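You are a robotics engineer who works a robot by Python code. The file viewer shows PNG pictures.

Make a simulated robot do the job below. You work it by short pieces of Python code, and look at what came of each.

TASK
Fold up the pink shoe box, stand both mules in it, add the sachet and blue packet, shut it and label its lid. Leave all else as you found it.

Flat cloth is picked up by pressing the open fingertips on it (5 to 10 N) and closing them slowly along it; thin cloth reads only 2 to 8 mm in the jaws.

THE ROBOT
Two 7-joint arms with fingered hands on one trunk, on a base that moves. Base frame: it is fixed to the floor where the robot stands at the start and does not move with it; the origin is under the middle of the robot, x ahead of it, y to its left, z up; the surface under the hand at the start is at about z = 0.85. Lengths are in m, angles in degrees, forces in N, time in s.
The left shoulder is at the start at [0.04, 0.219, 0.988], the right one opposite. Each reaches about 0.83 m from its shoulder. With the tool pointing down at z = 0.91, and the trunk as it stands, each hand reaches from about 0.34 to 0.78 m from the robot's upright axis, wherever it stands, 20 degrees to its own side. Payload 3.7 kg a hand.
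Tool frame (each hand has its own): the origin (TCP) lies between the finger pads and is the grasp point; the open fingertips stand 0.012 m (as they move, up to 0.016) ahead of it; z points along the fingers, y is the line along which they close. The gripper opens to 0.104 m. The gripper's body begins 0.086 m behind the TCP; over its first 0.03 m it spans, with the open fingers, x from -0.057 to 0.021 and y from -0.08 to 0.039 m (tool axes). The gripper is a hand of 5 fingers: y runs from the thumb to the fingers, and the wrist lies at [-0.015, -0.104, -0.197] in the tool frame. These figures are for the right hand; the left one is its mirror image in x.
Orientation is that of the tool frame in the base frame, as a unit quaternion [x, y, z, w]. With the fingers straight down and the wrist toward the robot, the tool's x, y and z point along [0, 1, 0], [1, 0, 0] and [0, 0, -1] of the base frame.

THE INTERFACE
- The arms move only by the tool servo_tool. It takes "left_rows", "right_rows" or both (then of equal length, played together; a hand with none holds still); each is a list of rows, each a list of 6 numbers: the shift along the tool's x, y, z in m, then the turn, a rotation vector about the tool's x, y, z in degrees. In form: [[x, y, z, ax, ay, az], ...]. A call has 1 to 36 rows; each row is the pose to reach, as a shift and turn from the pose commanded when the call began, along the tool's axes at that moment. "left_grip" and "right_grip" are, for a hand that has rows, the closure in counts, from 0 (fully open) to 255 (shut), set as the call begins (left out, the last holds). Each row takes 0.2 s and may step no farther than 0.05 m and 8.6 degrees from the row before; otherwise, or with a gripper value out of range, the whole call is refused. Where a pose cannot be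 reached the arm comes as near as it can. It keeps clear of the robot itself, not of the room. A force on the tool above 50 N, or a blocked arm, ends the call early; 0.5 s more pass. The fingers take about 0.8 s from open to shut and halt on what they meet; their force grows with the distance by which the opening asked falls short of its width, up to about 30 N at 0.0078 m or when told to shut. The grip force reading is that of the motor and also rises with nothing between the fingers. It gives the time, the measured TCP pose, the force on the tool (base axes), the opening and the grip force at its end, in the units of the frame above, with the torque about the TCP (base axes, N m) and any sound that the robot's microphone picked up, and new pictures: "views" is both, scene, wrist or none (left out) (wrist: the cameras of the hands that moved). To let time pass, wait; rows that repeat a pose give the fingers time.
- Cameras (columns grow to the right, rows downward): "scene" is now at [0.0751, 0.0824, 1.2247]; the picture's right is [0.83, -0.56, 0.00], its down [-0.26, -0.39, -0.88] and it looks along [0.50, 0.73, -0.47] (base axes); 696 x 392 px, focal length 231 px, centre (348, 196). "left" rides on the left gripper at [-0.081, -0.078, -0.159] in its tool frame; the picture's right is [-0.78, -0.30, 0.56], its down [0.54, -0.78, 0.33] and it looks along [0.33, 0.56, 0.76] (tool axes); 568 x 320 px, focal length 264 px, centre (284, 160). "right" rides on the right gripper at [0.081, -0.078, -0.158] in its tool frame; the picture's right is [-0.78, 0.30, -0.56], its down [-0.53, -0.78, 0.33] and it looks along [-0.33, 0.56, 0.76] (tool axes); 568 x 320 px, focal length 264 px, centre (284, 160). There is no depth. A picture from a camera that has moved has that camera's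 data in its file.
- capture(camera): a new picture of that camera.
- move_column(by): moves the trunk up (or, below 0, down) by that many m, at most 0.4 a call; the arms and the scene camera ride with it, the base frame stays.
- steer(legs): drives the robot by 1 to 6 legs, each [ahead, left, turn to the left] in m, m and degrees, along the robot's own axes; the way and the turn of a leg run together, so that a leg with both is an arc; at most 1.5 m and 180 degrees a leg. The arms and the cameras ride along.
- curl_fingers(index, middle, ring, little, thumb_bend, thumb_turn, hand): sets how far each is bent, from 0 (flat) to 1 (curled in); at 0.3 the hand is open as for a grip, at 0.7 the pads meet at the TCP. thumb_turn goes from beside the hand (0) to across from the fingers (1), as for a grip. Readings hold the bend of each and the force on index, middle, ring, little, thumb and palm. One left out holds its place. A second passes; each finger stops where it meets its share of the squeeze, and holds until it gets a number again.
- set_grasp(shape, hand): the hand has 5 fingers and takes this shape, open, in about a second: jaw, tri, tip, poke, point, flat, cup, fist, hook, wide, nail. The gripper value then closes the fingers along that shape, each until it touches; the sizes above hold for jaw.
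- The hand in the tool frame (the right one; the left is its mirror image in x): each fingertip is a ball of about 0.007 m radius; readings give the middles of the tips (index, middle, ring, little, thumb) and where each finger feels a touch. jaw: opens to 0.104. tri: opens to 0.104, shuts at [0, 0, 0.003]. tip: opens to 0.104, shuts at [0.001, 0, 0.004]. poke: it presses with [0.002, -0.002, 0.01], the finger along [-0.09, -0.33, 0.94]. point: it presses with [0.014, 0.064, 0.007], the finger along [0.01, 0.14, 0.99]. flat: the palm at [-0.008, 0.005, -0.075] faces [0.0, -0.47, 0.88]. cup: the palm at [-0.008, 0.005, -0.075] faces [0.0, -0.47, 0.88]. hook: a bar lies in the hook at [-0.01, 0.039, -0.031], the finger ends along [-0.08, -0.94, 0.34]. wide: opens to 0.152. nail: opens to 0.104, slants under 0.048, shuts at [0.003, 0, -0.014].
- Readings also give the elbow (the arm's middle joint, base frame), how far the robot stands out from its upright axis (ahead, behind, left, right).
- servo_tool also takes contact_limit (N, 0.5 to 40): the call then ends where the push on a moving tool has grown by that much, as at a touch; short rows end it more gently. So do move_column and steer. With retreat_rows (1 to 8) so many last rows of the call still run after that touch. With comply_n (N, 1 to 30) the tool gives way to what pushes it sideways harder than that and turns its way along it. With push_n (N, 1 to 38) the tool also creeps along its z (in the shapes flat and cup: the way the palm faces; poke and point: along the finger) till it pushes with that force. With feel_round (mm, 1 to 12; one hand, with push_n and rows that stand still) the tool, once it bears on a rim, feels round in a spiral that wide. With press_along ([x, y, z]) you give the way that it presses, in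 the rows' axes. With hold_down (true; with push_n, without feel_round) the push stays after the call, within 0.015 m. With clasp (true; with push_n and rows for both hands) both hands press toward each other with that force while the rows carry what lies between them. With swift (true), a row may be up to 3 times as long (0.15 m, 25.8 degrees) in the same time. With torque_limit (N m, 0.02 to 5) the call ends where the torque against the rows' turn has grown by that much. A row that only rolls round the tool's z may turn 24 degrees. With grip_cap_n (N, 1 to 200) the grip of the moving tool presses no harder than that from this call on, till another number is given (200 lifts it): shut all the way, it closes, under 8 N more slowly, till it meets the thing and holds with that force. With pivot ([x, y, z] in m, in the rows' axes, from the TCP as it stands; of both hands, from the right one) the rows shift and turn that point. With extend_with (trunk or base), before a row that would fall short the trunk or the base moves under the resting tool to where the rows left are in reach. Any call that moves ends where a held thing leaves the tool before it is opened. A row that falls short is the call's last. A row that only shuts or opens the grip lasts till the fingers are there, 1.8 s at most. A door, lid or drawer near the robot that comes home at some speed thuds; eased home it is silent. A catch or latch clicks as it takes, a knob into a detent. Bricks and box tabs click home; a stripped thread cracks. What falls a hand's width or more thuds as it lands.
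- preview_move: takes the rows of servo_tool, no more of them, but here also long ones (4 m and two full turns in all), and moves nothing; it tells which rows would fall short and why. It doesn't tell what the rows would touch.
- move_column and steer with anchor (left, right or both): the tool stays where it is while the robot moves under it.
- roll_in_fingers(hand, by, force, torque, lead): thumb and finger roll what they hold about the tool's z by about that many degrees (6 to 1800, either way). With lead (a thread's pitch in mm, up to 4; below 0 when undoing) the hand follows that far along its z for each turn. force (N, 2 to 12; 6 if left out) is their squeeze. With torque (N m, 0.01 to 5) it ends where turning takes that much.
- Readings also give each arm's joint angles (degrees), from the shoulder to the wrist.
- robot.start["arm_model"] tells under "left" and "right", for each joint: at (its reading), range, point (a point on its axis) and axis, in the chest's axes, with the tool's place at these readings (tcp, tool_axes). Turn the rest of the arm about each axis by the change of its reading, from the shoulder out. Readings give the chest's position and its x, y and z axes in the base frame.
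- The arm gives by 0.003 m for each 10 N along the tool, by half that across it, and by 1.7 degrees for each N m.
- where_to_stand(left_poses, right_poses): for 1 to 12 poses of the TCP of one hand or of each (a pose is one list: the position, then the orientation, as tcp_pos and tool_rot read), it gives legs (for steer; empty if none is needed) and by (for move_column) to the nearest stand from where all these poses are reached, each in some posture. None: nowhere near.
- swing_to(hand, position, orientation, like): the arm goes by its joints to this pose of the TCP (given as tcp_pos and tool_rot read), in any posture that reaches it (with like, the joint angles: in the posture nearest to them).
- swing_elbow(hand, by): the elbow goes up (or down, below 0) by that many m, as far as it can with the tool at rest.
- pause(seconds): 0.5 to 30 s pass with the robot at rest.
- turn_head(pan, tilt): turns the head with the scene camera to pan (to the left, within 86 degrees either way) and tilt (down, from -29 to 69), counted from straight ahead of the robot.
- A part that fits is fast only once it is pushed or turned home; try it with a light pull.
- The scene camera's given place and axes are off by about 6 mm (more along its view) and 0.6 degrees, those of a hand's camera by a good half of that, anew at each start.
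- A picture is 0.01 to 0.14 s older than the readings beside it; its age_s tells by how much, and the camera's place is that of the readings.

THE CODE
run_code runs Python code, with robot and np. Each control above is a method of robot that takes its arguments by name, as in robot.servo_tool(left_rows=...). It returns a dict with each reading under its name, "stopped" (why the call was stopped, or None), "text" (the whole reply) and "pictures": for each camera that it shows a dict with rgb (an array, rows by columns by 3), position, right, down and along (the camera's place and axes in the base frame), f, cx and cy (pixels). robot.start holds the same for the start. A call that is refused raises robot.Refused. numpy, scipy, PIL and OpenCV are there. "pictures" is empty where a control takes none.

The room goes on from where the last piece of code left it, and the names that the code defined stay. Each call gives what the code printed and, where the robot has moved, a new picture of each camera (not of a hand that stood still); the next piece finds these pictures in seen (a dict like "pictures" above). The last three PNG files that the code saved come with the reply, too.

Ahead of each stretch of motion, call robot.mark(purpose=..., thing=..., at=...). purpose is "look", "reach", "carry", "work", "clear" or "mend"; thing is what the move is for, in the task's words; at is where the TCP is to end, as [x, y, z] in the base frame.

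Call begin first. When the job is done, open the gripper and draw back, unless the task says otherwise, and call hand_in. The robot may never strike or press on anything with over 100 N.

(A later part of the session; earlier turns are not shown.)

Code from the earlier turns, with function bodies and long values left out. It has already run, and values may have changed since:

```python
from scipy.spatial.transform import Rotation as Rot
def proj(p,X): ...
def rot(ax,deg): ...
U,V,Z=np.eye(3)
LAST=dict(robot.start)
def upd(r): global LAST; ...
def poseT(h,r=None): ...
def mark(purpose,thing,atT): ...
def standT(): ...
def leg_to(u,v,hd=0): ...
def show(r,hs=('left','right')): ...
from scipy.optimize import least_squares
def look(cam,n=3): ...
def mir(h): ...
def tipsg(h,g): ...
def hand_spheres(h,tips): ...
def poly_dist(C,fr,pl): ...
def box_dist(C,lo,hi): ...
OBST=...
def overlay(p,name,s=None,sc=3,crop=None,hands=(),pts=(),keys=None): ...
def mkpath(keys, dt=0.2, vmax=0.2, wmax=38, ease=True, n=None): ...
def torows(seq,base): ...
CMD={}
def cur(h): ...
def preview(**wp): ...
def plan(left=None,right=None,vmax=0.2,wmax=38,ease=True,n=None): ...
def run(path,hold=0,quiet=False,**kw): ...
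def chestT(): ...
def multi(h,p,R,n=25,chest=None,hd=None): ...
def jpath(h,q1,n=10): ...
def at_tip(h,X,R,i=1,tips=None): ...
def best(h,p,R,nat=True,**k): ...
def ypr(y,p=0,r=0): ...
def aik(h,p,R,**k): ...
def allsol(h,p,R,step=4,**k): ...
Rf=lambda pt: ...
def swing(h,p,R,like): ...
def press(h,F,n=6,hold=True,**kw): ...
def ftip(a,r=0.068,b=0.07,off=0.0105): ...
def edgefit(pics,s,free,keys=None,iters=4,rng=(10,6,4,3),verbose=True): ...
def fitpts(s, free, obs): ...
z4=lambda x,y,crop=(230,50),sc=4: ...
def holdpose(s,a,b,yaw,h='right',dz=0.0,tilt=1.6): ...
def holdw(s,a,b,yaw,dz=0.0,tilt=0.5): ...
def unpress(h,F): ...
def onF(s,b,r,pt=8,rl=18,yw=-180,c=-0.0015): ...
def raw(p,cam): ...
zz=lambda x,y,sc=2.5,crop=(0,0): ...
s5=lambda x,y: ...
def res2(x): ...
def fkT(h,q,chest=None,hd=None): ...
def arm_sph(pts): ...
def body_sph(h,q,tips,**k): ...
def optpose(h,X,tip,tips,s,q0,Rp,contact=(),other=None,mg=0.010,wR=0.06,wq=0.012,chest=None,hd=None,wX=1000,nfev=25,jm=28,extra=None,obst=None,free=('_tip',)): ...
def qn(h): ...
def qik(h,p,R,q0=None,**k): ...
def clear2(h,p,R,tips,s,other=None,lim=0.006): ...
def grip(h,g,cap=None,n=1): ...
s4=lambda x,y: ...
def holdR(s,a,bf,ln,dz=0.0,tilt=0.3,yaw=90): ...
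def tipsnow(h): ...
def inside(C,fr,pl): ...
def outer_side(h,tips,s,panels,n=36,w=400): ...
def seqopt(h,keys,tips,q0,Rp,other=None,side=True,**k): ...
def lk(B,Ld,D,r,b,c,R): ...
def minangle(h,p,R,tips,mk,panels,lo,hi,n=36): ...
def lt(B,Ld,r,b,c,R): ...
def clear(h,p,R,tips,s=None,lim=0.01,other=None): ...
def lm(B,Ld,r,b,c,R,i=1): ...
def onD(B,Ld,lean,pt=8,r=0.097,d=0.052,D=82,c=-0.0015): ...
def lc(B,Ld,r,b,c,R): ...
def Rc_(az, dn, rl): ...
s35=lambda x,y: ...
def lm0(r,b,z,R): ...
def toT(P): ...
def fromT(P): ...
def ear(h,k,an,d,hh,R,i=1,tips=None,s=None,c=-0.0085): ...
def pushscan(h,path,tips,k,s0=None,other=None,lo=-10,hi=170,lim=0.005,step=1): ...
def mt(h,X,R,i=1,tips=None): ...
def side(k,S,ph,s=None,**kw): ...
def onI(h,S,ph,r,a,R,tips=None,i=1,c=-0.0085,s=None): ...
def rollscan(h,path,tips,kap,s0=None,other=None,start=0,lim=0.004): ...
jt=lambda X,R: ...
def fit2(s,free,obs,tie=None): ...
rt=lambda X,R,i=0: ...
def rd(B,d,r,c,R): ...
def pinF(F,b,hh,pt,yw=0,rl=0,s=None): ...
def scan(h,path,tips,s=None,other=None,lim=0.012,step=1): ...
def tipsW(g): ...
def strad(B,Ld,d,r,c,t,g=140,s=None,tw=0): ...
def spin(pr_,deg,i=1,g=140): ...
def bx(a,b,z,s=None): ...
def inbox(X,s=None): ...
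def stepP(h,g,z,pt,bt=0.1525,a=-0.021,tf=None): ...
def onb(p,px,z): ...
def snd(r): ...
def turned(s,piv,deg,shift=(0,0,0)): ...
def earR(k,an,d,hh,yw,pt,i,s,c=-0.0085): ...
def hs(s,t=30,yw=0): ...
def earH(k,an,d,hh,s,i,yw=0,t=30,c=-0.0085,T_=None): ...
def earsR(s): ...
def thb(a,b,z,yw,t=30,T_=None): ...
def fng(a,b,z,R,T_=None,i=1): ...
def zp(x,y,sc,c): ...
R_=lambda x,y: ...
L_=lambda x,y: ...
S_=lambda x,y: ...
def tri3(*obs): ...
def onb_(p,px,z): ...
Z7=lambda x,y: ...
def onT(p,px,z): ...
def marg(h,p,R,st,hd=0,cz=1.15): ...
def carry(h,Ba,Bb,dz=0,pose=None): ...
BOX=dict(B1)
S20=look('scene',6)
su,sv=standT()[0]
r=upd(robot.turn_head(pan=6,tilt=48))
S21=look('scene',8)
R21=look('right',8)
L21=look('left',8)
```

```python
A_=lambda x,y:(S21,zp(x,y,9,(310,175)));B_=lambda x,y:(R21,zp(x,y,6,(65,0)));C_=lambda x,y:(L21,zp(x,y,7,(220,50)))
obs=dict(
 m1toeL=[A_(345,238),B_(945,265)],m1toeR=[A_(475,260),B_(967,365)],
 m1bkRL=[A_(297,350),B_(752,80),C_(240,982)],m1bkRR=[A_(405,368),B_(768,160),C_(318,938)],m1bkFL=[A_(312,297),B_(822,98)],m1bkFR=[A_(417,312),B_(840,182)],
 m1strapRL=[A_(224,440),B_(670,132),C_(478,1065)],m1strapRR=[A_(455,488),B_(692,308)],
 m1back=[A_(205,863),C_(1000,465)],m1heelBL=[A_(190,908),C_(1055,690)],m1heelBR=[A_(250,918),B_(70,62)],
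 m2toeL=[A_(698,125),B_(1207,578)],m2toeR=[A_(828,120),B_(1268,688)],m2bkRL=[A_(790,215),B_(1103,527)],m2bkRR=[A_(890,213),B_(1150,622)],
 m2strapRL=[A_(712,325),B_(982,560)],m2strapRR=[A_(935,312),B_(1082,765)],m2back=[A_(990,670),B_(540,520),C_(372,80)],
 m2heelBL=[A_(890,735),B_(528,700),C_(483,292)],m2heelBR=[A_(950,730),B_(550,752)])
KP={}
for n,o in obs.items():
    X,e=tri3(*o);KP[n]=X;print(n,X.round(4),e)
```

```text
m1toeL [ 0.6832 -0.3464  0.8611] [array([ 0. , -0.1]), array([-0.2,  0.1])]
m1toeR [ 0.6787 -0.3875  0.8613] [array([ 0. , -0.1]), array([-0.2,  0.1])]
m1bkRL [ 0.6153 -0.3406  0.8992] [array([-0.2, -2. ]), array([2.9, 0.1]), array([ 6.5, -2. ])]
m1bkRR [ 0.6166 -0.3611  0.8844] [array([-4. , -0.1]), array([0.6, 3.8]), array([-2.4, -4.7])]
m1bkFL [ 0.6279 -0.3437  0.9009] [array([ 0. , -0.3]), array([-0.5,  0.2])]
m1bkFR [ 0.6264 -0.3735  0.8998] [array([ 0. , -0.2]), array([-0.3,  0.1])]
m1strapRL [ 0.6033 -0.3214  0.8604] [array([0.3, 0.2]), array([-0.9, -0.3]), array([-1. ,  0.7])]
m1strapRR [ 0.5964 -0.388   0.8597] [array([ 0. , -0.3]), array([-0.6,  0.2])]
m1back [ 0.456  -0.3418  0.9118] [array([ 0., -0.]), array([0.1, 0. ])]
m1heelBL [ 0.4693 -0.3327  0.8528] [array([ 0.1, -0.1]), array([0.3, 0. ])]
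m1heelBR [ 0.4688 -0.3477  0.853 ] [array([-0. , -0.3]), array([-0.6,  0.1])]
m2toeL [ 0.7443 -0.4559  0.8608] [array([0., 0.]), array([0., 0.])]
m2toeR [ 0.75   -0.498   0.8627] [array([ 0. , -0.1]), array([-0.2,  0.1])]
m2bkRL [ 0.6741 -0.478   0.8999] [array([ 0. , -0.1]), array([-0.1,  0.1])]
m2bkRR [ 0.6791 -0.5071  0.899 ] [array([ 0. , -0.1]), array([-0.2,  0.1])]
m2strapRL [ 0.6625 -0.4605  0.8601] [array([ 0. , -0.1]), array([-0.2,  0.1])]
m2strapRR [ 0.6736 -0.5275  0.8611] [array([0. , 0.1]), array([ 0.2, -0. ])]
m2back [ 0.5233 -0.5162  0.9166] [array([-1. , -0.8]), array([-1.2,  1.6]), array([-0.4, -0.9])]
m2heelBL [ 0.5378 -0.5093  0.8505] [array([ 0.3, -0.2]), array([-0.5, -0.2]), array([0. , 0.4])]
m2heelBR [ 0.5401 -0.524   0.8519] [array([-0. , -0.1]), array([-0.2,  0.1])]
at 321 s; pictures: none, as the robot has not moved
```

```python
MU={1:dict(o=np.array([0.4563,-0.339,0.85]),az=-6.3),2:dict(o=np.array([0.5238,-0.519,0.85]),az=9.9)}
def inm(k,X): return rot(Z,-MU[k]['az'])@(np.array(X)-MU[k]['o'])
def edge(k,pa,pb):
    for (p,px) in pa:
        bestr=None
        for (q1,x1),(q2,x2) in zip(pb,pb[1:]):
            for t in np.linspace(0,1,21):
                X,e=tri3((p,px),(q1,x1*(1-t)+x2*t));er=np.abs(np.array(e)).sum()
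                if X[2]>0.852 and X[2]<0.925 and (bestr is None or er<bestr[0]):bestr=(er,X)
        if bestr: print('  ',inm(k,bestr[1]).round(4),round(bestr[0],1))
f=lambda F,L:[F(*x) for x in L]
print('m2 right');edge(2,f(A_,[(1045,600),(1030,550),(1000,490),(970,440),(950,405),(945,370),(943,330)]),f(B_,[(540,520),(545,560),(575,610),(620,645),(680,667),(760,673),(850,675),(910,683),(960,715),(1010,752),(1050,772),(1082,778)]))
print('m2 left');edge(2,f(A_,[(875,625),(855,565),(838,505),(820,450),(798,405),(765,378),(730,348)]),f(B_,[(560,490),(600,480),(680,487),(760,503),(810,518),(870,555),(925,578),(975,562)]))
print('m1 left');edge(1,f(A_,[(125,780),(135,740),(155,680),(180,625),(205,585),(218,555),(215,510),(208,470)]),f(C_,[(1020,520),(1005,590),(960,655),(880,712),(800,760),(720,805),(670,840),(620,905),(570,985),(525,1055),(480,1090)]))
print('m1 right');edge(1,f(A_,[(290,820),(320,770),(345,700),(360,630),(372,590),(400,555),(440,520),(458,495)]),f(C_,[(1000,465),(940,430),(860,448),(780,505),(690,570),(630,625),(570,705),(520,750)]))
print('m1 right b');edge(1,f(A_,[(345,700),(360,630),(372,590),(400,555),(440,520),(458,495)]),f(B_,[(290,0),(380,50),(460,105),(520,160),(580,230),(640,290),(690,320)]))
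```

```text
m2 right
   [ 0.0221 -0.0217  0.0551] 0.0
   [ 0.0377 -0.0229  0.0527] 0.1
   [ 0.0588 -0.022   0.0479] 0.3
   [ 0.0799 -0.0211  0.0408] 0.1
   [ 0.1    -0.0232  0.0288] 0.0
   [ 0.1212 -0.0299  0.0159] 0.0
   [ 0.141  -0.0357  0.0092] 0.0
m2 left
   [0.0176 0.0219 0.0552] 0.0
   [0.035  0.0229 0.0547] 0.1
   [0.055  0.0222 0.051 ] 0.0
   [0.077  0.0211 0.0437] 0.0
   [0.1018 0.0197 0.0296] 0.0
   [0.1204 0.0237 0.0171] 0.2
   [0.136  0.0304 0.0115] 0.2
m1 left
   [0.0174 0.0217 0.0561] 0.0
   [0.0288 0.0228 0.0536] 0.1
   [0.0463 0.0234 0.0506] 0.0
   [0.0646 0.0225 0.0462] 0.1
   [0.0818 0.0213 0.0377] 0.1
   [0.0977 0.0227 0.0265] 0.1
   [0.1169 0.0294 0.0168] 0.0
   [0.1329 0.0361 0.0112] 0.0
m1 right
   [ 0.0149 -0.0186  0.0599] 0.1
   [ 0.03   -0.0218  0.0557] 0.1
   [ 0.0523 -0.0228  0.0493] 0.2
   [ 0.0753 -0.0212  0.0424] 0.0
   [ 0.0935 -0.0203  0.0312] 0.1
   [ 0.1129 -0.0239  0.0187] 0.3
   [ 0.1221 -0.0308  0.0134] 8.0
   [ 0.1264 -0.0332  0.0135] 13.0
m1 right b
   [ 0.0518 -0.0228  0.0496] 0.2
   [ 0.0761 -0.021   0.041 ] 0.1
   [ 0.0932 -0.0204  0.032 ] 0.0
   [ 0.113  -0.0239  0.0189] 0.0
   [ 0.1324 -0.0315  0.0094] 0.0
   [ 0.142  -0.0348  0.0087] 0.0
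at 321 s; pictures: none, as the robot has not moved
```

```python
S_,N_=hand_spheres('left',tipsg('left',150))
for s,n in zip(S_,N_):print(n,s.round(4))
```

```text
idx [-0.01   0.021 -0.078  0.012]
idx [-0.0095  0.0298 -0.0685  0.0114]
idx [-0.009   0.0363 -0.0588  0.0109]
idx [-0.0085  0.0406 -0.0489  0.0103]
idx [-0.008   0.0427 -0.0388  0.0098]
idx [-0.0075  0.0425 -0.0285  0.0092]
idx [-0.007   0.04   -0.018   0.0086]
idx_tip [-0.0065  0.0353 -0.0073  0.0081]
idx_tip [-0.006   0.0284  0.0036  0.007 ]
mid [ 0.01   0.021 -0.078  0.012]
mid [ 0.0101  0.0297 -0.0684  0.0114]
mid [ 0.0102  0.0361 -0.0587  0.0109]
mid [ 0.0104  0.0404 -0.0487  0.0103]
mid [ 0.0105  0.0424 -0.0386  0.0098]
mid [ 0.0106  0.0422 -0.0282  0.0092]
mid [ 0.0107  0.0398 -0.0177  0.0086]
mid_tip [ 0.0109  0.0352 -0.0069  0.0081]
mid_tip [0.011  0.0284 0.004  0.007 ]
ring [ 0.028  0.02  -0.081  0.012]
ring [ 0.0279  0.0292 -0.0718  0.0114]
ring [ 0.0279  0.0361 -0.0623  0.0109]
ring [ 0.0278  0.0407 -0.0526  0.0103]
ring [ 0.0277  0.043  -0.0426  0.0098]
ring [ 0.0276  0.0431 -0.0324  0.0092]
ring [ 0.0276  0.0408 -0.0218  0.0086]
ring_tip [ 0.0275  0.0363 -0.0111  0.0081]
ring_tip [0.0274 0.0294 0.     0.007 ]
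lit [ 0.045  0.016 -0.087  0.012]
lit [ 0.0447  0.0245 -0.0792  0.0114]
lit [ 0.0444  0.031  -0.0711  0.0109]
lit [ 0.044   0.0356 -0.0627  0.0103]
lit [ 0.0437  0.0383 -0.0538  0.0098]
lit [ 0.0434  0.0389 -0.0446  0.0092]
lit [ 0.0431  0.0377 -0.0351  0.0086]
lit_tip [ 0.0427  0.0345 -0.0252  0.0081]
lit_tip [ 0.0424  0.0294 -0.0149  0.007 ]
thumb [-0.003 -0.022 -0.085  0.019]
thumb [-0.0026 -0.0306 -0.0747  0.0161]
thumb [-0.0023 -0.0371 -0.0642  0.0132]
thumb [-0.0019 -0.0413 -0.0536  0.0104]
thumb [-0.0015 -0.0434 -0.0427  0.009 ]
thumb [-0.0011 -0.0432 -0.0317  0.0086]
thumb [-0.0007 -0.0408 -0.0204  0.0082]
thumb_tip [-0.0004 -0.0362 -0.009   0.0079]
thumb_tip [-0.     -0.0294  0.0026  0.007 ]
palm [ 0.039  0.018 -0.088  0.019]
palm [ 0.0364 -0.0003 -0.0973  0.02  ]
palm [ 0.0339 -0.0187 -0.1067  0.021 ]
palm [ 0.0313 -0.037  -0.116   0.022 ]
palm [ 0.018  0.018 -0.088  0.019]
palm [ 0.0175 -0.0003 -0.0973  0.02  ]
palm [ 0.0171 -0.0187 -0.1067  0.021 ]
palm [ 0.0166 -0.037  -0.116   0.022 ]
palm [-0.003  0.018 -0.088  0.019]
palm [-0.0014 -0.0003 -0.0973  0.02  ]
palm [ 0.0003 -0.0187 -0.1067  0.021 ]
palm [ 0.0019 -0.037  -0.116   0.022 ]
wrist [ 0.015 -0.055 -0.131  0.033]
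wrist [ 0.015 -0.07  -0.151  0.033]
wrist [ 0.015 -0.085 -0.171  0.033]
wrist [ 0.015 -0.104 -0.197  0.05 ]
cam [-0.086 -0.085 -0.167  0.03 ]
cam [-0.045 -0.085 -0.167  0.015]
at 321 s; pictures: none, as the robot has not moved
```

```python
ROLL=-25
def mgrasp(o,az,back=0.0,dz=0.0,s=0.0855,zt=0.0296):
    R=ypr(az-90,0,ROLL);return (np.array(o)+rot(Z,az)@np.array([s,0,zt+dz])-R[:,2]*back,R)
def mplace(a,b0=-0.1135,az=90,**k): return mgrasp(bx(a,b0,0.0005),az+BOX['yaw'],**k)
print(OBST)
for n,(p,R) in dict(g1=mgrasp(MU[1]['o'],MU[1]['az']),g2=mgrasp(MU[2]['o'],MU[2]['az']),p1=mplace(-0.039),p2=mplace(0.04),p1h=mplace(-0.039,dz=0.11),p2h=mplace(0.04,dz=0.11)).items():
    print(n,p.round(3),best('left',p,R),clear('left',p,R,tipsg('left',118),BOX,0.012))
G1=mgrasp(MU[1]['o'],MU[1]['az'])
w=[mgrasp(MU[1]['o'],MU[1]['az'],back=0.06),G1]
preview(left=w)
```

```text
{'table': ([0.416, -0.56, 0.825], [1.085, 0.602, 0.85]), 'cab': ([0.655, 0.775, 0], [1.1, 1.7, 0.898]), 'board': ([0.855, -0.38, 0.848], [1.06, 0.06, 1.16])}
g1 [ 0.541 -0.348  0.88 ] (42, array([ 75.,  33., -87.,  89., 120., -73., -41.]), array([ 0.47, -0.03,  1.08])) {'ring_tip>table': 11}
g2 [ 0.608 -0.504  0.88 ] (32, array([ 79.,   9., -92.,  66., 122., -59., -28.]), array([ 0.51, -0.15,  1.09])) {'ring_tip>table': 11}
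p1 [0.513 0.082 0.883] (39, array([-27.,  56.,  42.,  98.,  92., -72.,  -9.]), array([0.14, 0.09, 1.  ])) {'ring_tip>base': 10, 'thumb>F': 6, 'thumb_tip>F': 10}
p2 [0.592 0.082 0.883] (56, array([-10.,  72.,  12.,  86., 102., -58.,  -9.]), array([0.2 , 0.12, 1.06])) {'ring_tip>base': 10, 'idx>B': 5, 'idx_tip>B': 9, 'mid>B': 4, 'mid_tip>B': 9, 'ring>B': 4, 'ring_tip>B': 8, 'lit>B': 8, 'lit_tip>B': 11, 'idx>Lid': 11}
p1h [0.513 0.082 0.993] (35, array([-31.,  66.,  56., 101.,  99., -80.,   1.]), array([0.15, 0.11, 1.05])) {}
p2h [0.592 0.082 0.993] (47, array([-19.,  82.,  29.,  89., 108., -65.,  -1.]), array([0.2 , 0.13, 1.12])) {'ring>Lid': 11}
every row is in reach
left fingertips at the last pose, as now bent (base frame): [[0.644, -0.125, 0.878], [0.658, -0.121, 0.871], [0.674, -0.116, 0.868], [0.693, -0.112, 0.872], [0.623, -0.048, 0.877]]
at 321 s; pictures: scene
```

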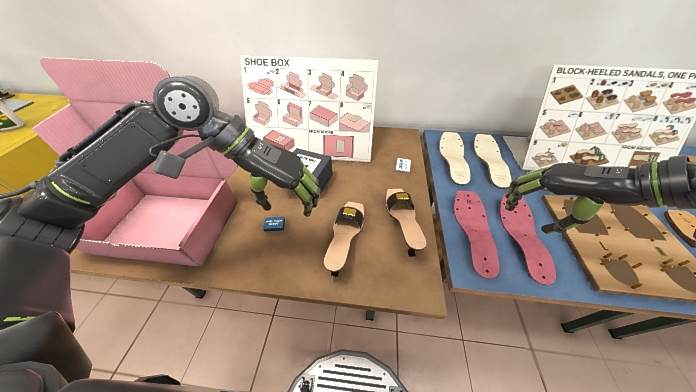

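```python
w=[mgrasp(MU[1]['o'],MU[1]['az'],dz=0.065),mgrasp(MU[1]['o'],MU[1]['az'],dz=0.025),G1]
mark('reach','first mule',G1[0])
r=run(plan(left=w,vmax=[0.18,0.12,0.06]),hold=1,left_grip=95);
print(poseT('left')[0]-G1[0])
pl=look('left');ps=look('scene')
SOLE=np.array([(0,0,0.06),(0.017,0.021,0.056),(0.04,0.023,0.052),(0.06,0.0225,0.0475),(0.08,0.0212,0.040),(0.1,0.022,0.028),(0.115,0.026,0.018),(0.133,0.033,0.011),(0.15,0.036,0.009),(0.18,0.033,0.009),(0.226,0.021,0.011)])
def solepts(o,az): return [np.array(o)+rot(Z,az)@np.array([s,sg*w_,z]) for s,w_,z in SOLE for sg in(1,-1)]
overlay(pl,'a.png',None,sc=4,crop=(180,40,480,300),pts=solepts(**MU[1]))
overlay(ps,'b.png',None,sc=8,crop=(280,170,420,290),pts=solepts(**MU[1]))
pr=look('right');overlay(pr,'c.png',None,sc=6,crop=(65,0,335,140))
```

```text
t 323.1 stopped None []
  left p [ 0.5403 -0.3478  0.8795] z [-0.42  0.05 -0.91] y [-0.11 -0.99  0.  ] F [0.3 0.2 0.8] open 0.0643 ff [0.0, 0.1, 0.0, 0.0, 0.1, 0.1] q [59.7, 29.5, -63.2, 89.2, 105.3, -86.6, -35.0]
  >> ["left joints allow a turn about the tool's z of: [120.0, -230.0]"]
[-0.001   0.0005 -0.0001]
at 323 s; pictures: scene, left, a.png, b.png, c.png
```

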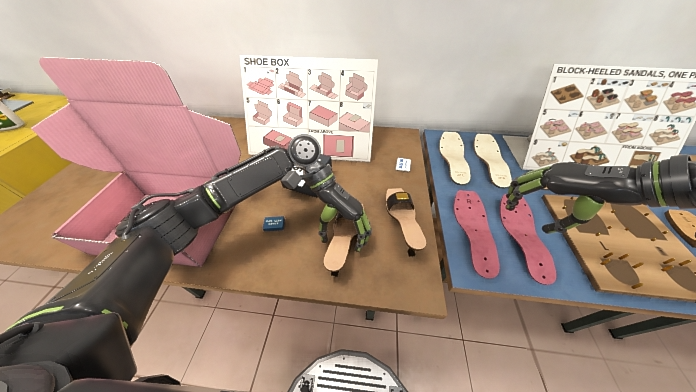

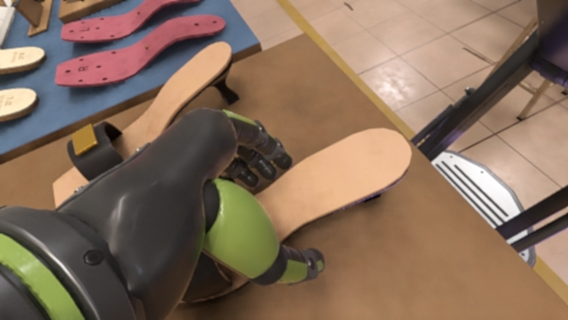

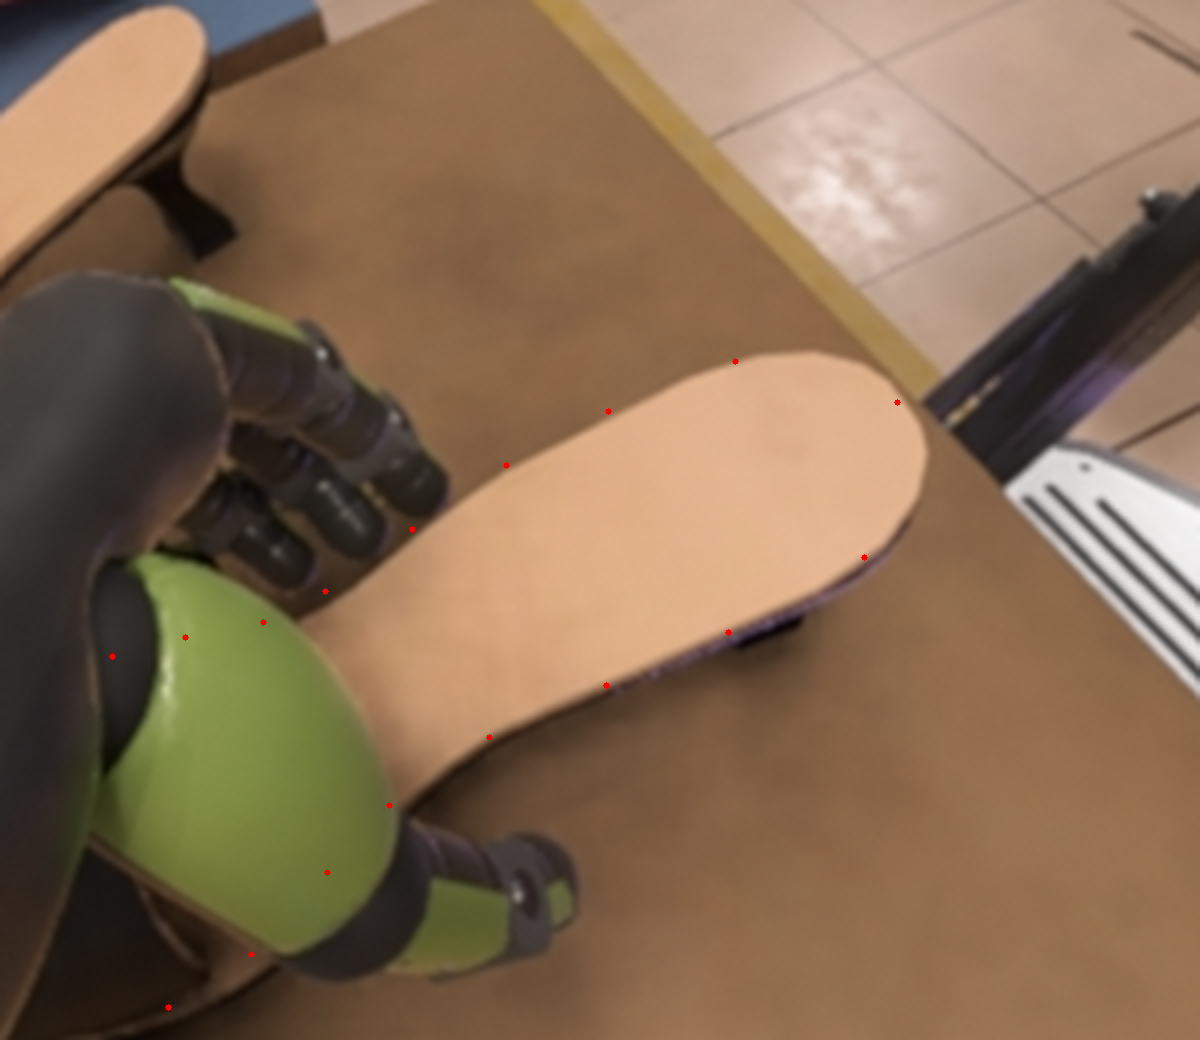

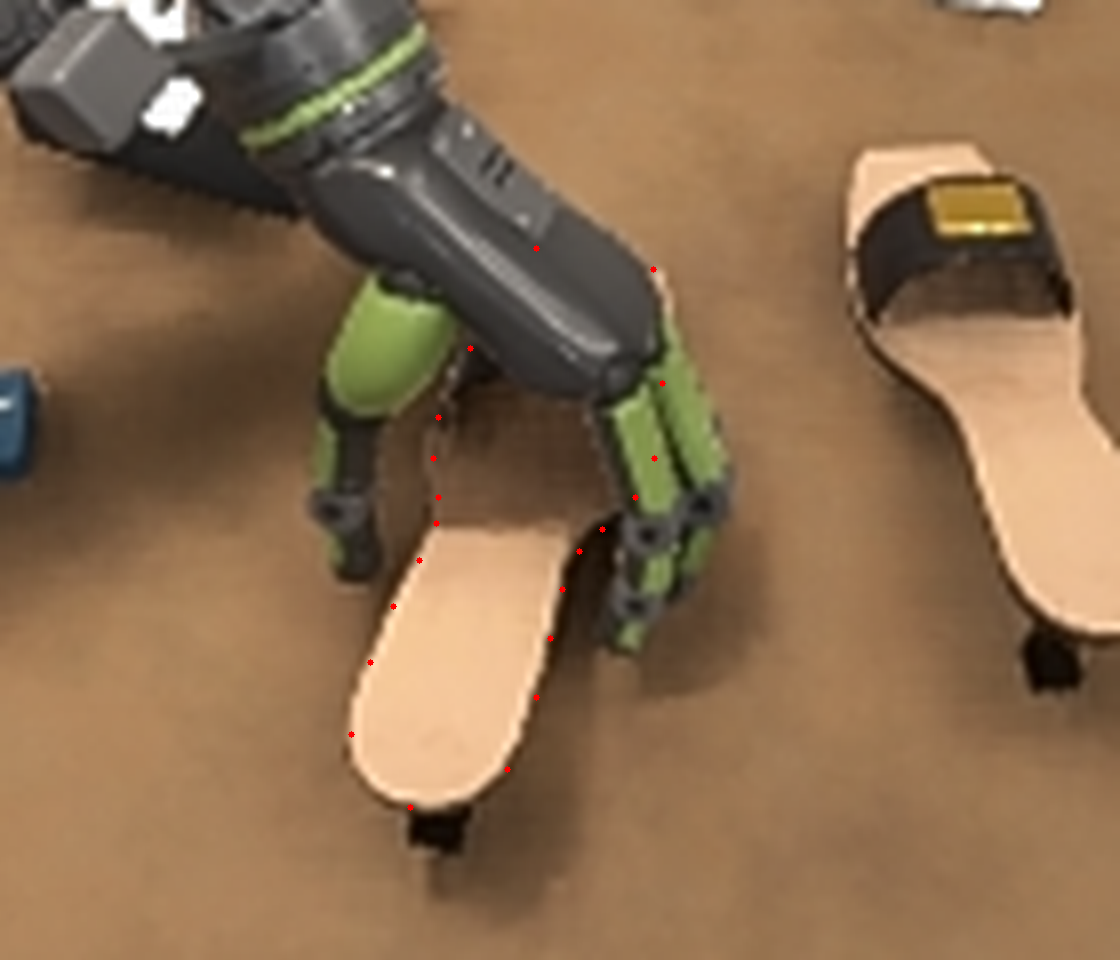

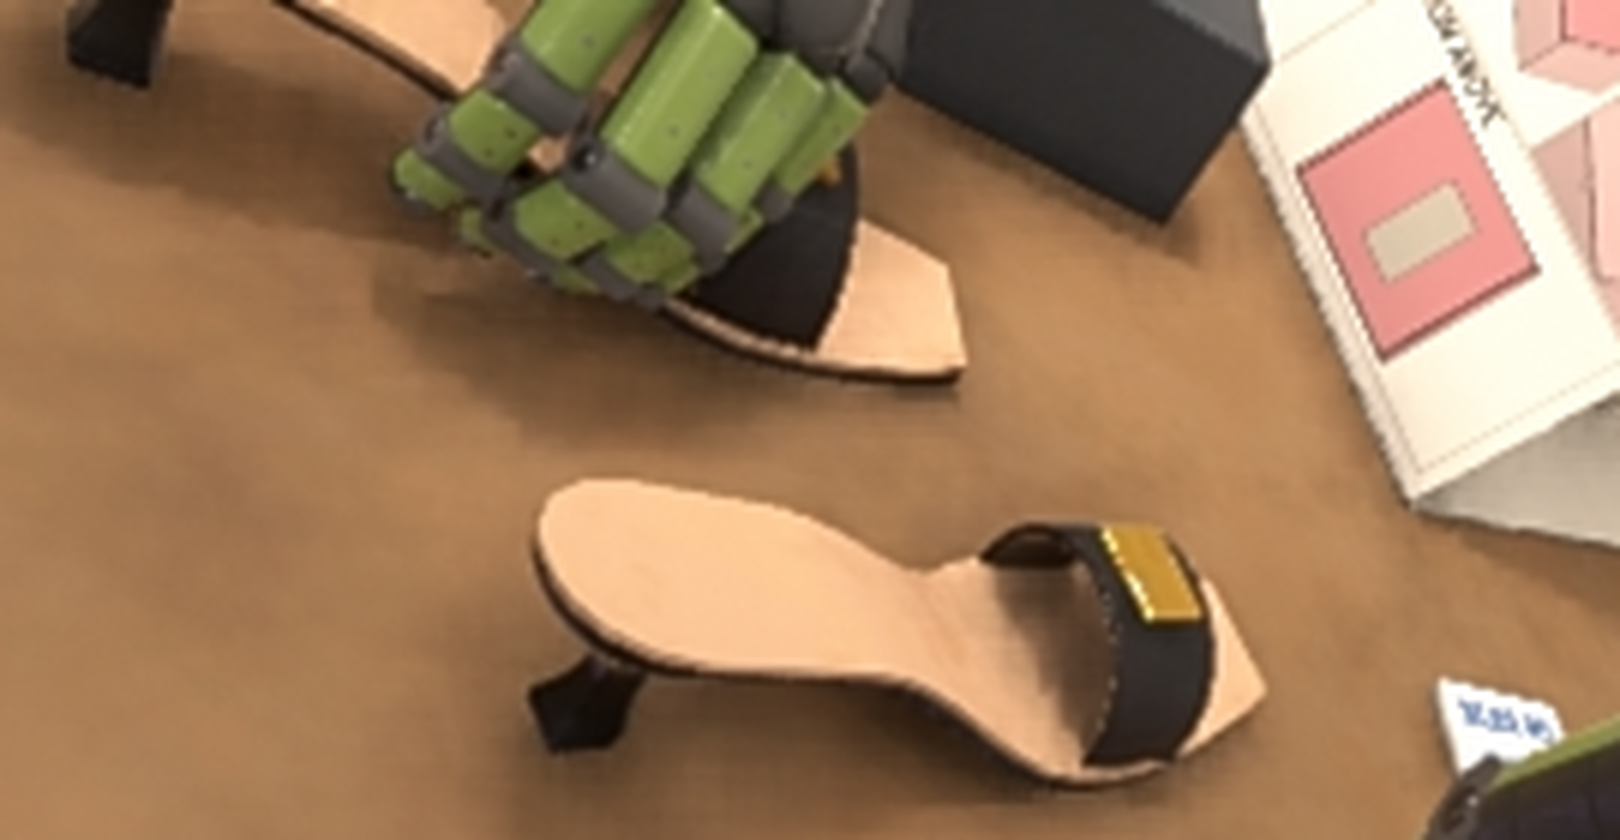

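```python
r=grip('left',255,cap=12,n=1)
pl=look('left');ps=look('scene')
overlay(pl,'a.png',None,sc=4,crop=(180,40,480,300),pts=solepts(**MU[1]))
overlay(ps,'b.png',None,sc=8,crop=(280,170,420,290),pts=solepts(**MU[1]))
```

```text
t 324.6 stopped None []
  left p [ 0.5404 -0.348   0.8794] z [-0.42  0.05 -0.91] y [-0.11 -0.99  0.  ] F [ 0.4 -0.5  0.4] open 0.0336 ff [1.0, 0.7, 0.1, 0.2, 1.7, 0.1] q [59.7, 29.5, -63.2, 89.2, 105.3, -86.6, -35.0]
    10.9 [[-0.0059, 0.02, 0.0038], [0.0109, 0.0199, 0.004], [0.0274, 0.0281, 0.0013], [0.0418, 0.0258, -0.0121], [0.0, -0.0298, 0.003]] [[-0.0064, 0.0167, -0.002], [0.0122, 0.0172, -0.0017], None, None, [-0.0001, -0.0252, -0.0019]]
at 325 s; pictures: scene, left, a.png, b.png
```

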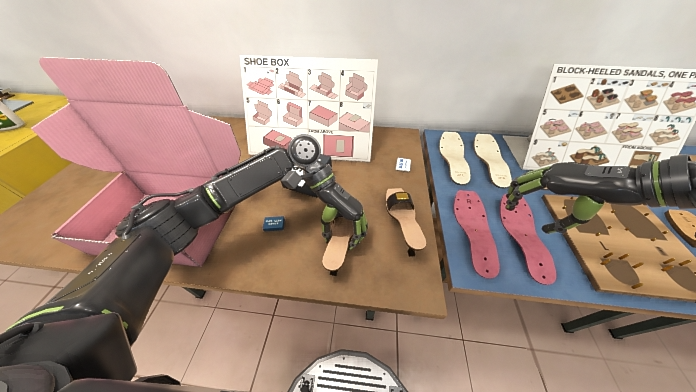

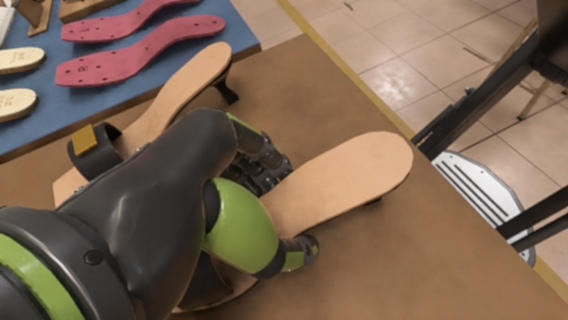

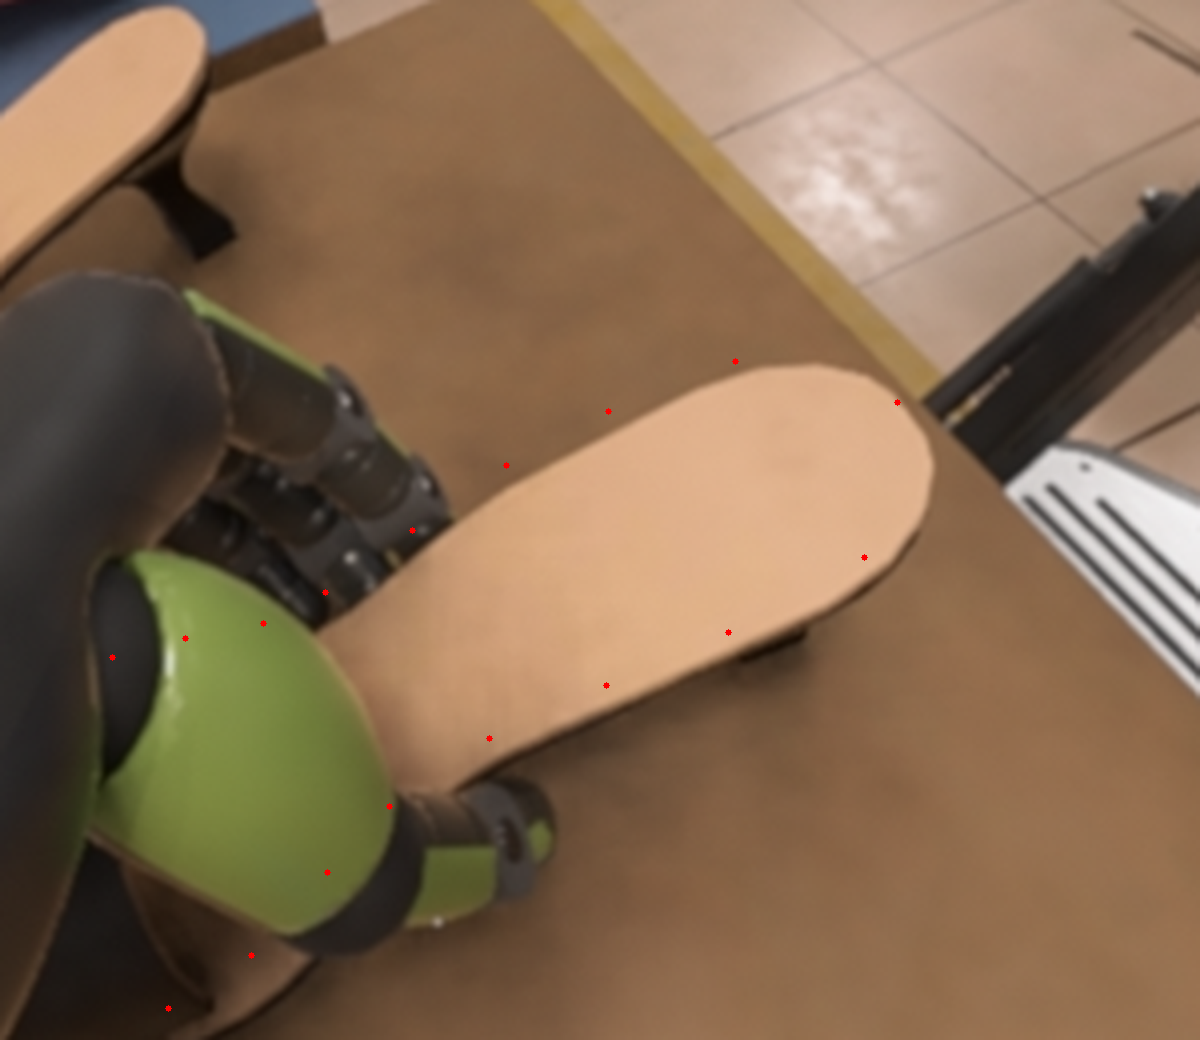

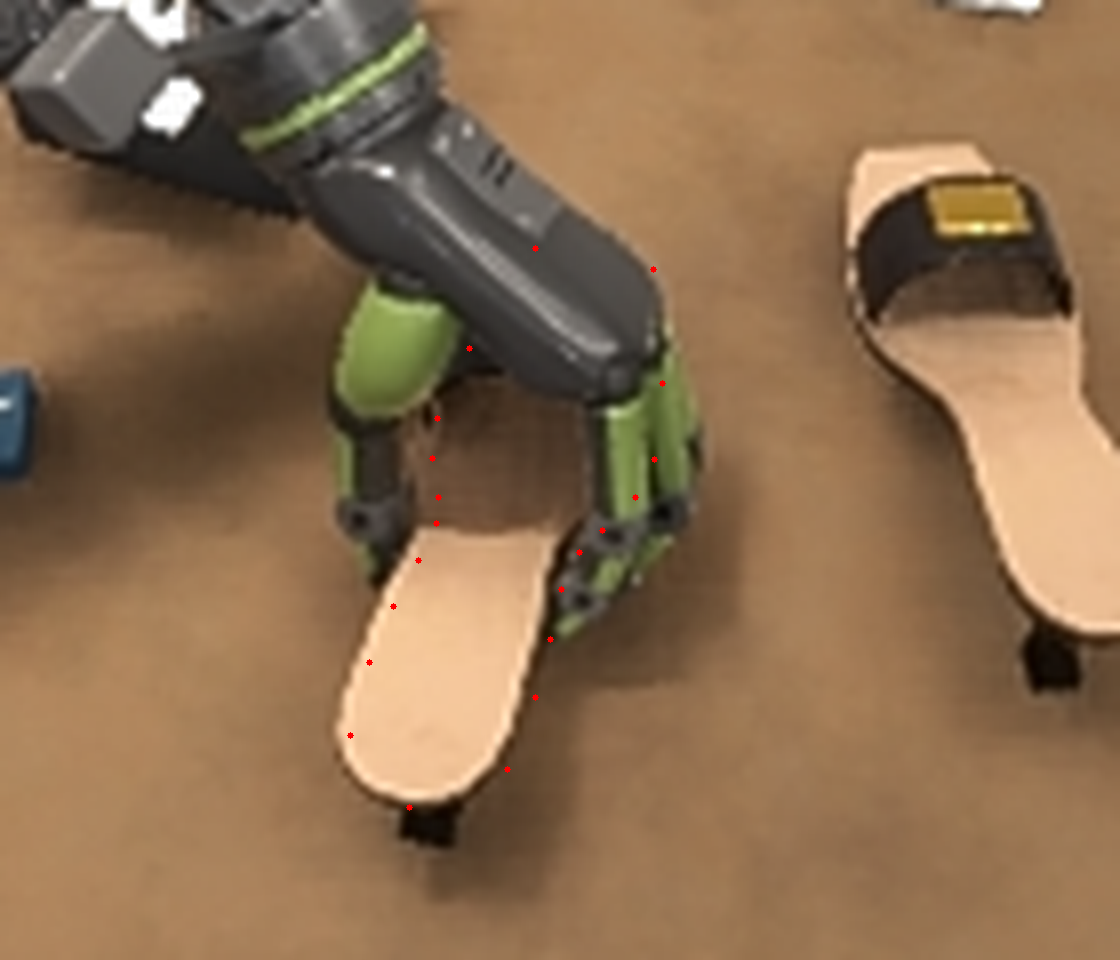

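```python
mark('carry','first mule',mplace(-0.039)[0])
p,R=cur('left')
r=run(plan(left=[(p+[0,0,0.002],R),(p+[0,0,0.03],R)],vmax=[0.005,0.06]),left_grip=255,grip_cap_n=14)
print(LAST['left_fingertips'],LAST['left_touch'],LAST['left_finger_force'])
pl=look('left');ps=look('scene');pr=look('right')
o1=MU[1]['o']+[0,0.004,0.03]
overlay(pl,'a.png',None,sc=4,crop=(180,40,480,300),pts=solepts(o1,MU[1]['az']))
overlay(ps,'b.png',None,sc=8,crop=(280,170,420,290),pts=solepts(o1,MU[1]['az']))
overlay(pr,'c.png',None,sc=6,crop=(65,0,335,140),pts=solepts(o1,MU[1]['az']))
```

```text
t 326.2 stopped None []
  left p [ 0.5407 -0.3469  0.9081] z [-0.42  0.05 -0.91] y [-0.11 -0.99 -0.  ] F [-0.5 -1.2 -1.5] open 0.0254 ff [7.4, 2.1, 2.2, 0.0, 11.4, 0.1] q [62.1, 29.6, -61.6, 90.6, 107.1, -88.7, -31.9]
  >> ['left_touch: [[-0.0077, 0.0206, -0.0123], [0.0124, 0.0188, -0.0047], [0.029, 0.0192, -0.0008], -, [0.0006, -0.0222, -0.0165]]', "left joints allow a turn about the tool's z of: [120.0, -230.0]"]
[[-0.0059, 0.0156, 0.0028], [0.0113, 0.0144, 0.0033], [0.028, 0.0243, 0.0001], [0.0418, 0.0213, -0.0119], [0.0007, -0.0175, 0.0006]] [[-0.0077, 0.0206, -0.0123], [0.0124, 0.0188, -0.0047], [0.029, 0.0192, -0.0008], None, [0.0006, -0.0222, -0.0165]] 14.2
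at 326 s; pictures: scene, left, a.png, b.png, c.png
```

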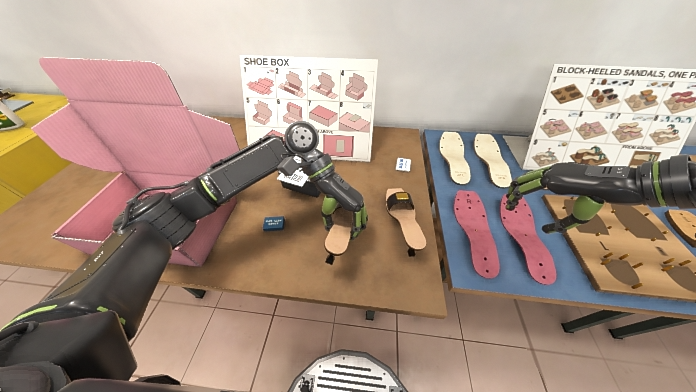

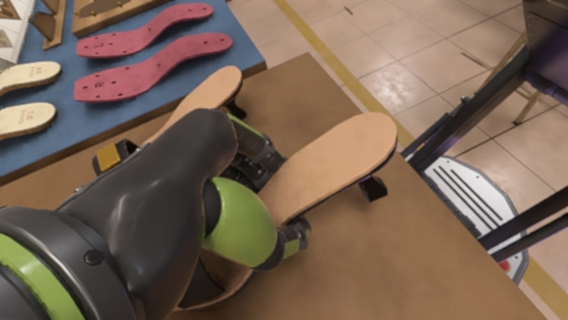

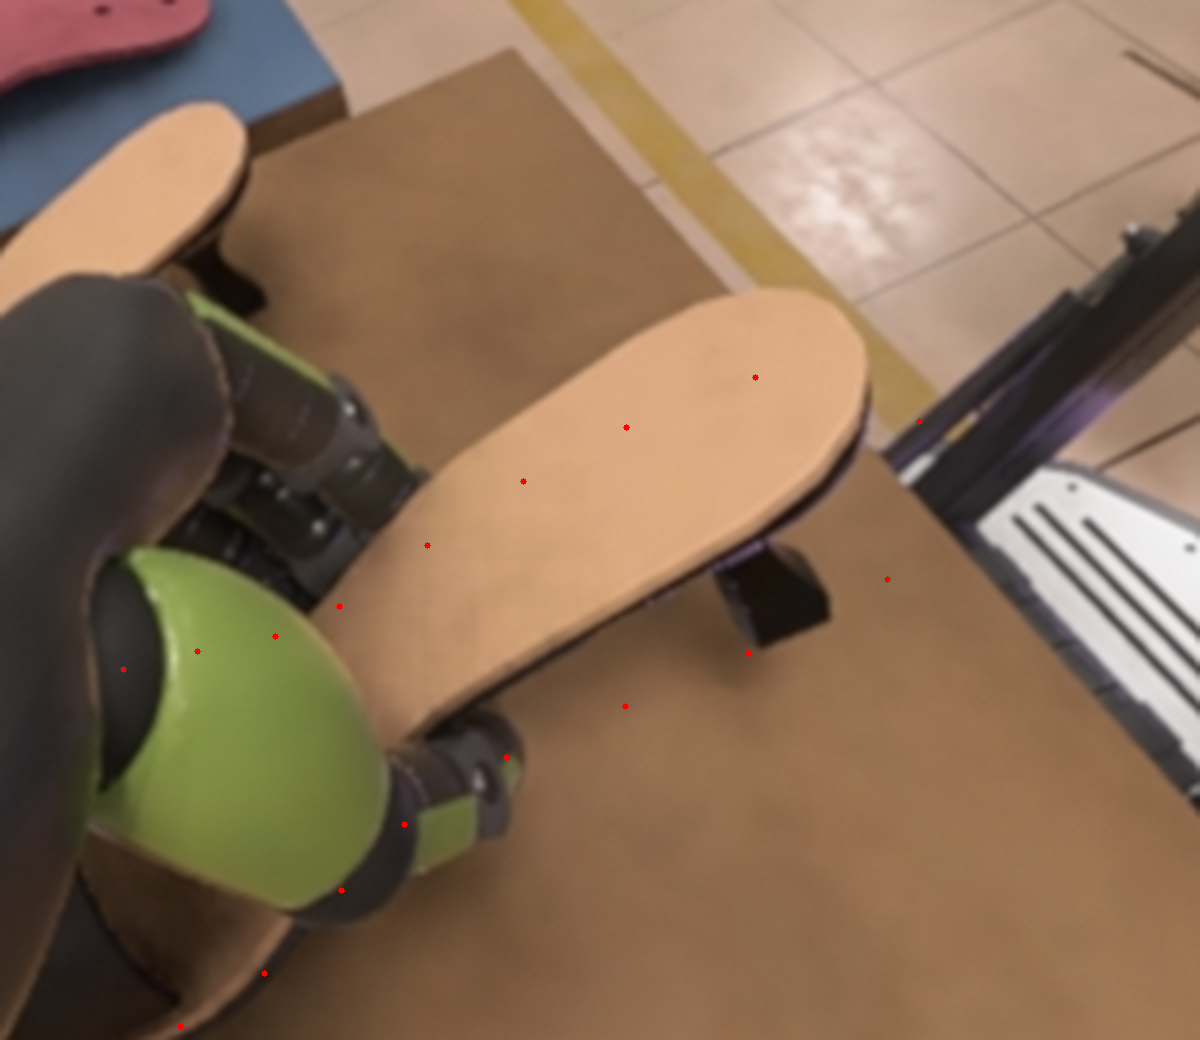

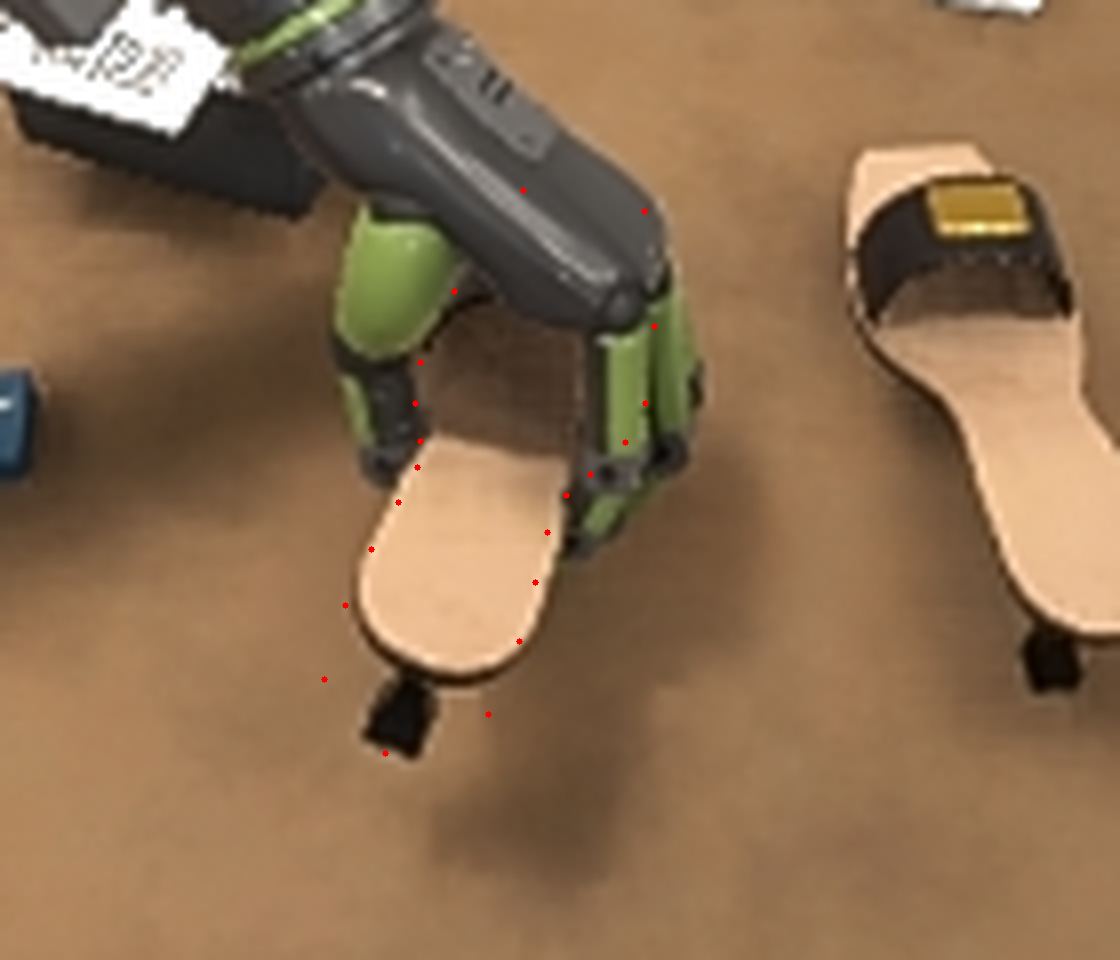

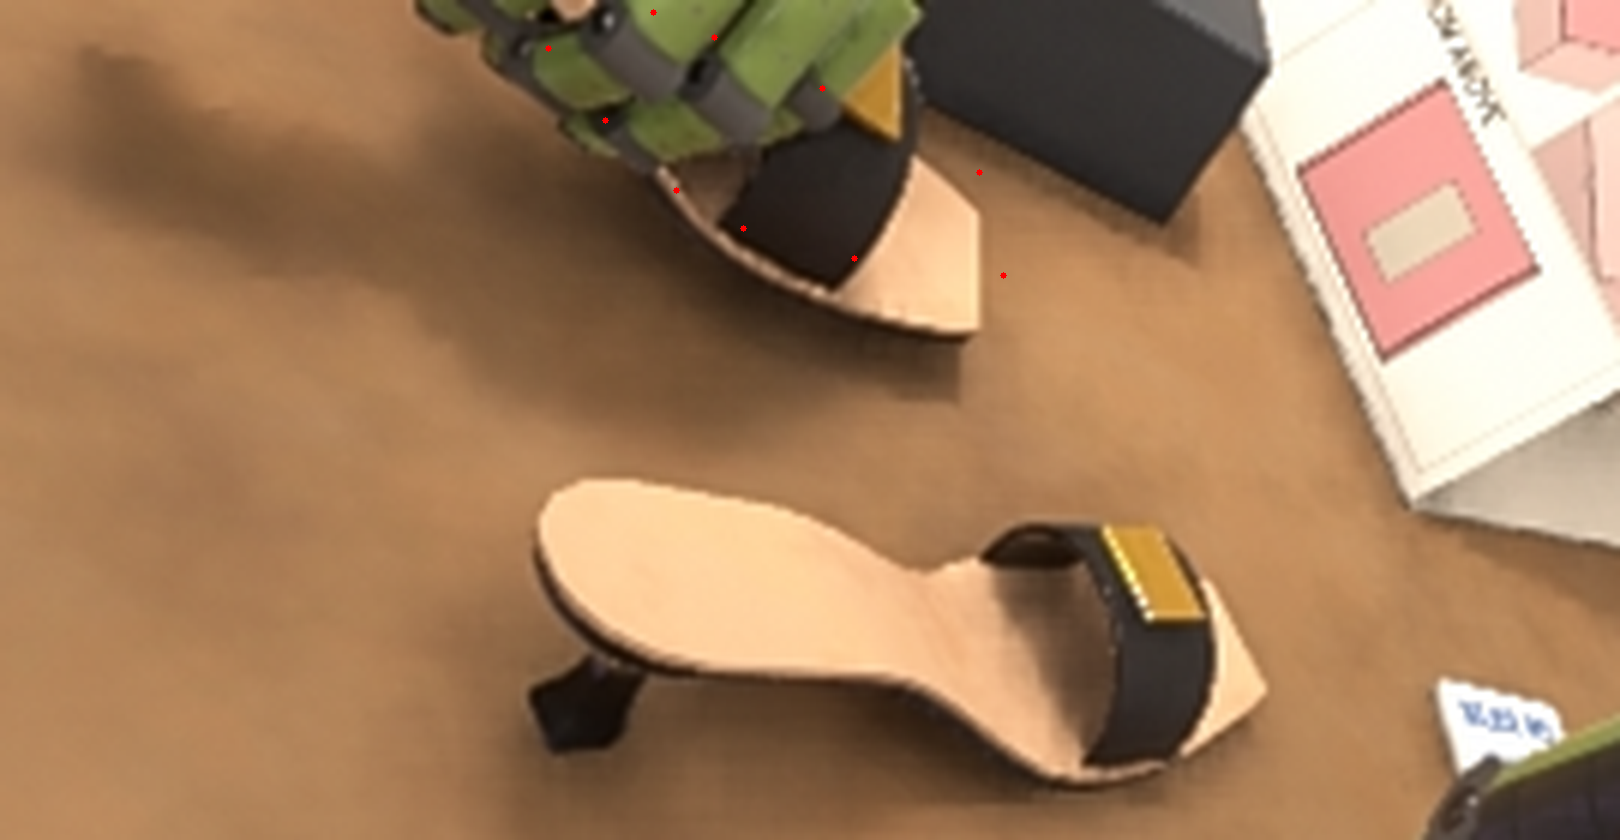

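```python
KP['m1strapFR']=onT(*B_(815,350),0.8595);KP['m1heelFL']=onT(*C_(990,725),0.8528)
M1={k[2:]:inm(1,v) for k,v in KP.items() if k.startswith('m1')}
for k in('heelBL','heelBR','heelFL'): M1[k][2]=0.001
print({k:v.round(3) for k,v in M1.items()})
def fitpose(model,obs,o,az,R0=None):
    R0=rot(Z,az) if R0 is None else R0
    def un(x): return np.array(o)+x[:3],Rot.from_rotvec(x[3:]).as_matrix()@R0
    def rs(x):
        t,R=un(x);return np.concatenate([proj(p,fromT(t+R@model[k]))-px for k,(p,px) in obs])
    so=least_squares(rs,np.zeros(6),x_scale=[.001]*3+[.01]*3,loss='soft_l1');t,R=un(so.x)
    print('res',so.fun.round(1));print('o',t.round(4),'yaw,pitch(toe down+),roll',Rot.from_matrix(R).as_euler('ZYX',degrees=True).round(1));return t,R
b_=lambda x,y:(pr,zp(x,y,6,(65,0)));a_=lambda x,y:(ps,zp(x,y,8,(280,170)));c_=lambda x,y:(pl,zp(x,y,4,(180,40)))
ob=[('toeL',b_(978,212)),('toeR',b_(978,330)),('bkFR',b_(897,140)),('strapRR',b_(720,228)),('strapFR',b_(833,290)),('heelBL',a_(362,740)),('heelBR',a_(413,762)),('back',a_(445,672)),('heelBL',c_(832,617)),('heelFL',c_(760,648)),('strapRL',c_(180,1000))]
t,Rm=fitpose(M1,ob,o1,MU[1]['az'])
def solep(t,Rm): return [t+Rm@np.array([s,sg*w_,z]) for s,w_,z in SOLE for sg in(1,-1)]
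overlay(pl,'a.png',None,sc=4,crop=(180,40,480,300),pts=solep(t,Rm))
overlay(ps,'b.png',None,sc=8,crop=(280,170,420,290),pts=solep(t,Rm))
p,R=poseT('left');HM=(Rm.T@(p-t),Rm.T@R);print('hand in mule',HM[0].round(4),HM[1].round(2))
```

```text
{'toeL': array([0.226, 0.018, 0.011]), 'toeR': array([ 0.226, -0.024,  0.011]), 'bkRL': array([0.158, 0.016, 0.049]), 'bkRR': array([ 0.162, -0.004,  0.034]), 'bkFL': array([0.171, 0.014, 0.051]), 'bkFR': array([ 0.173, -0.016,  0.05 ]), 'strapRL': array([0.144, 0.034, 0.01 ]), 'strapRR': array([ 0.145, -0.033,  0.01 ]), 'back': array([ 0.   , -0.003,  0.062]), 'heelBL': array([0.012, 0.008, 0.001]), 'heelBR': array([ 0.013, -0.007,  0.001]), 'strapFR': array([ 0.179, -0.034,  0.01 ]), 'heelFL': array([0.026, 0.008, 0.001])}
res [-0.3  0.1  0.4 -0.1 -0.1  0.2 -0.8  0.3  0.2  0.4  0.6  1.1  1.1  0.4 -1.  -0.1 -0.  -0.3  0.9 -0.  -2.4  0.6]
o [ 0.4597 -0.3302  0.9034] yaw,pitch(toe down+),roll [-7.3  9.3 11.9]
hand in mule [ 0.0805 -0.0024  0.019 ] [[ 0.96  0.01 -0.27]
 [-0.04 -0.98 -0.2 ]
 [-0.27  0.21 -0.94]]
at 326 s; pictures: a.png, b.png
```

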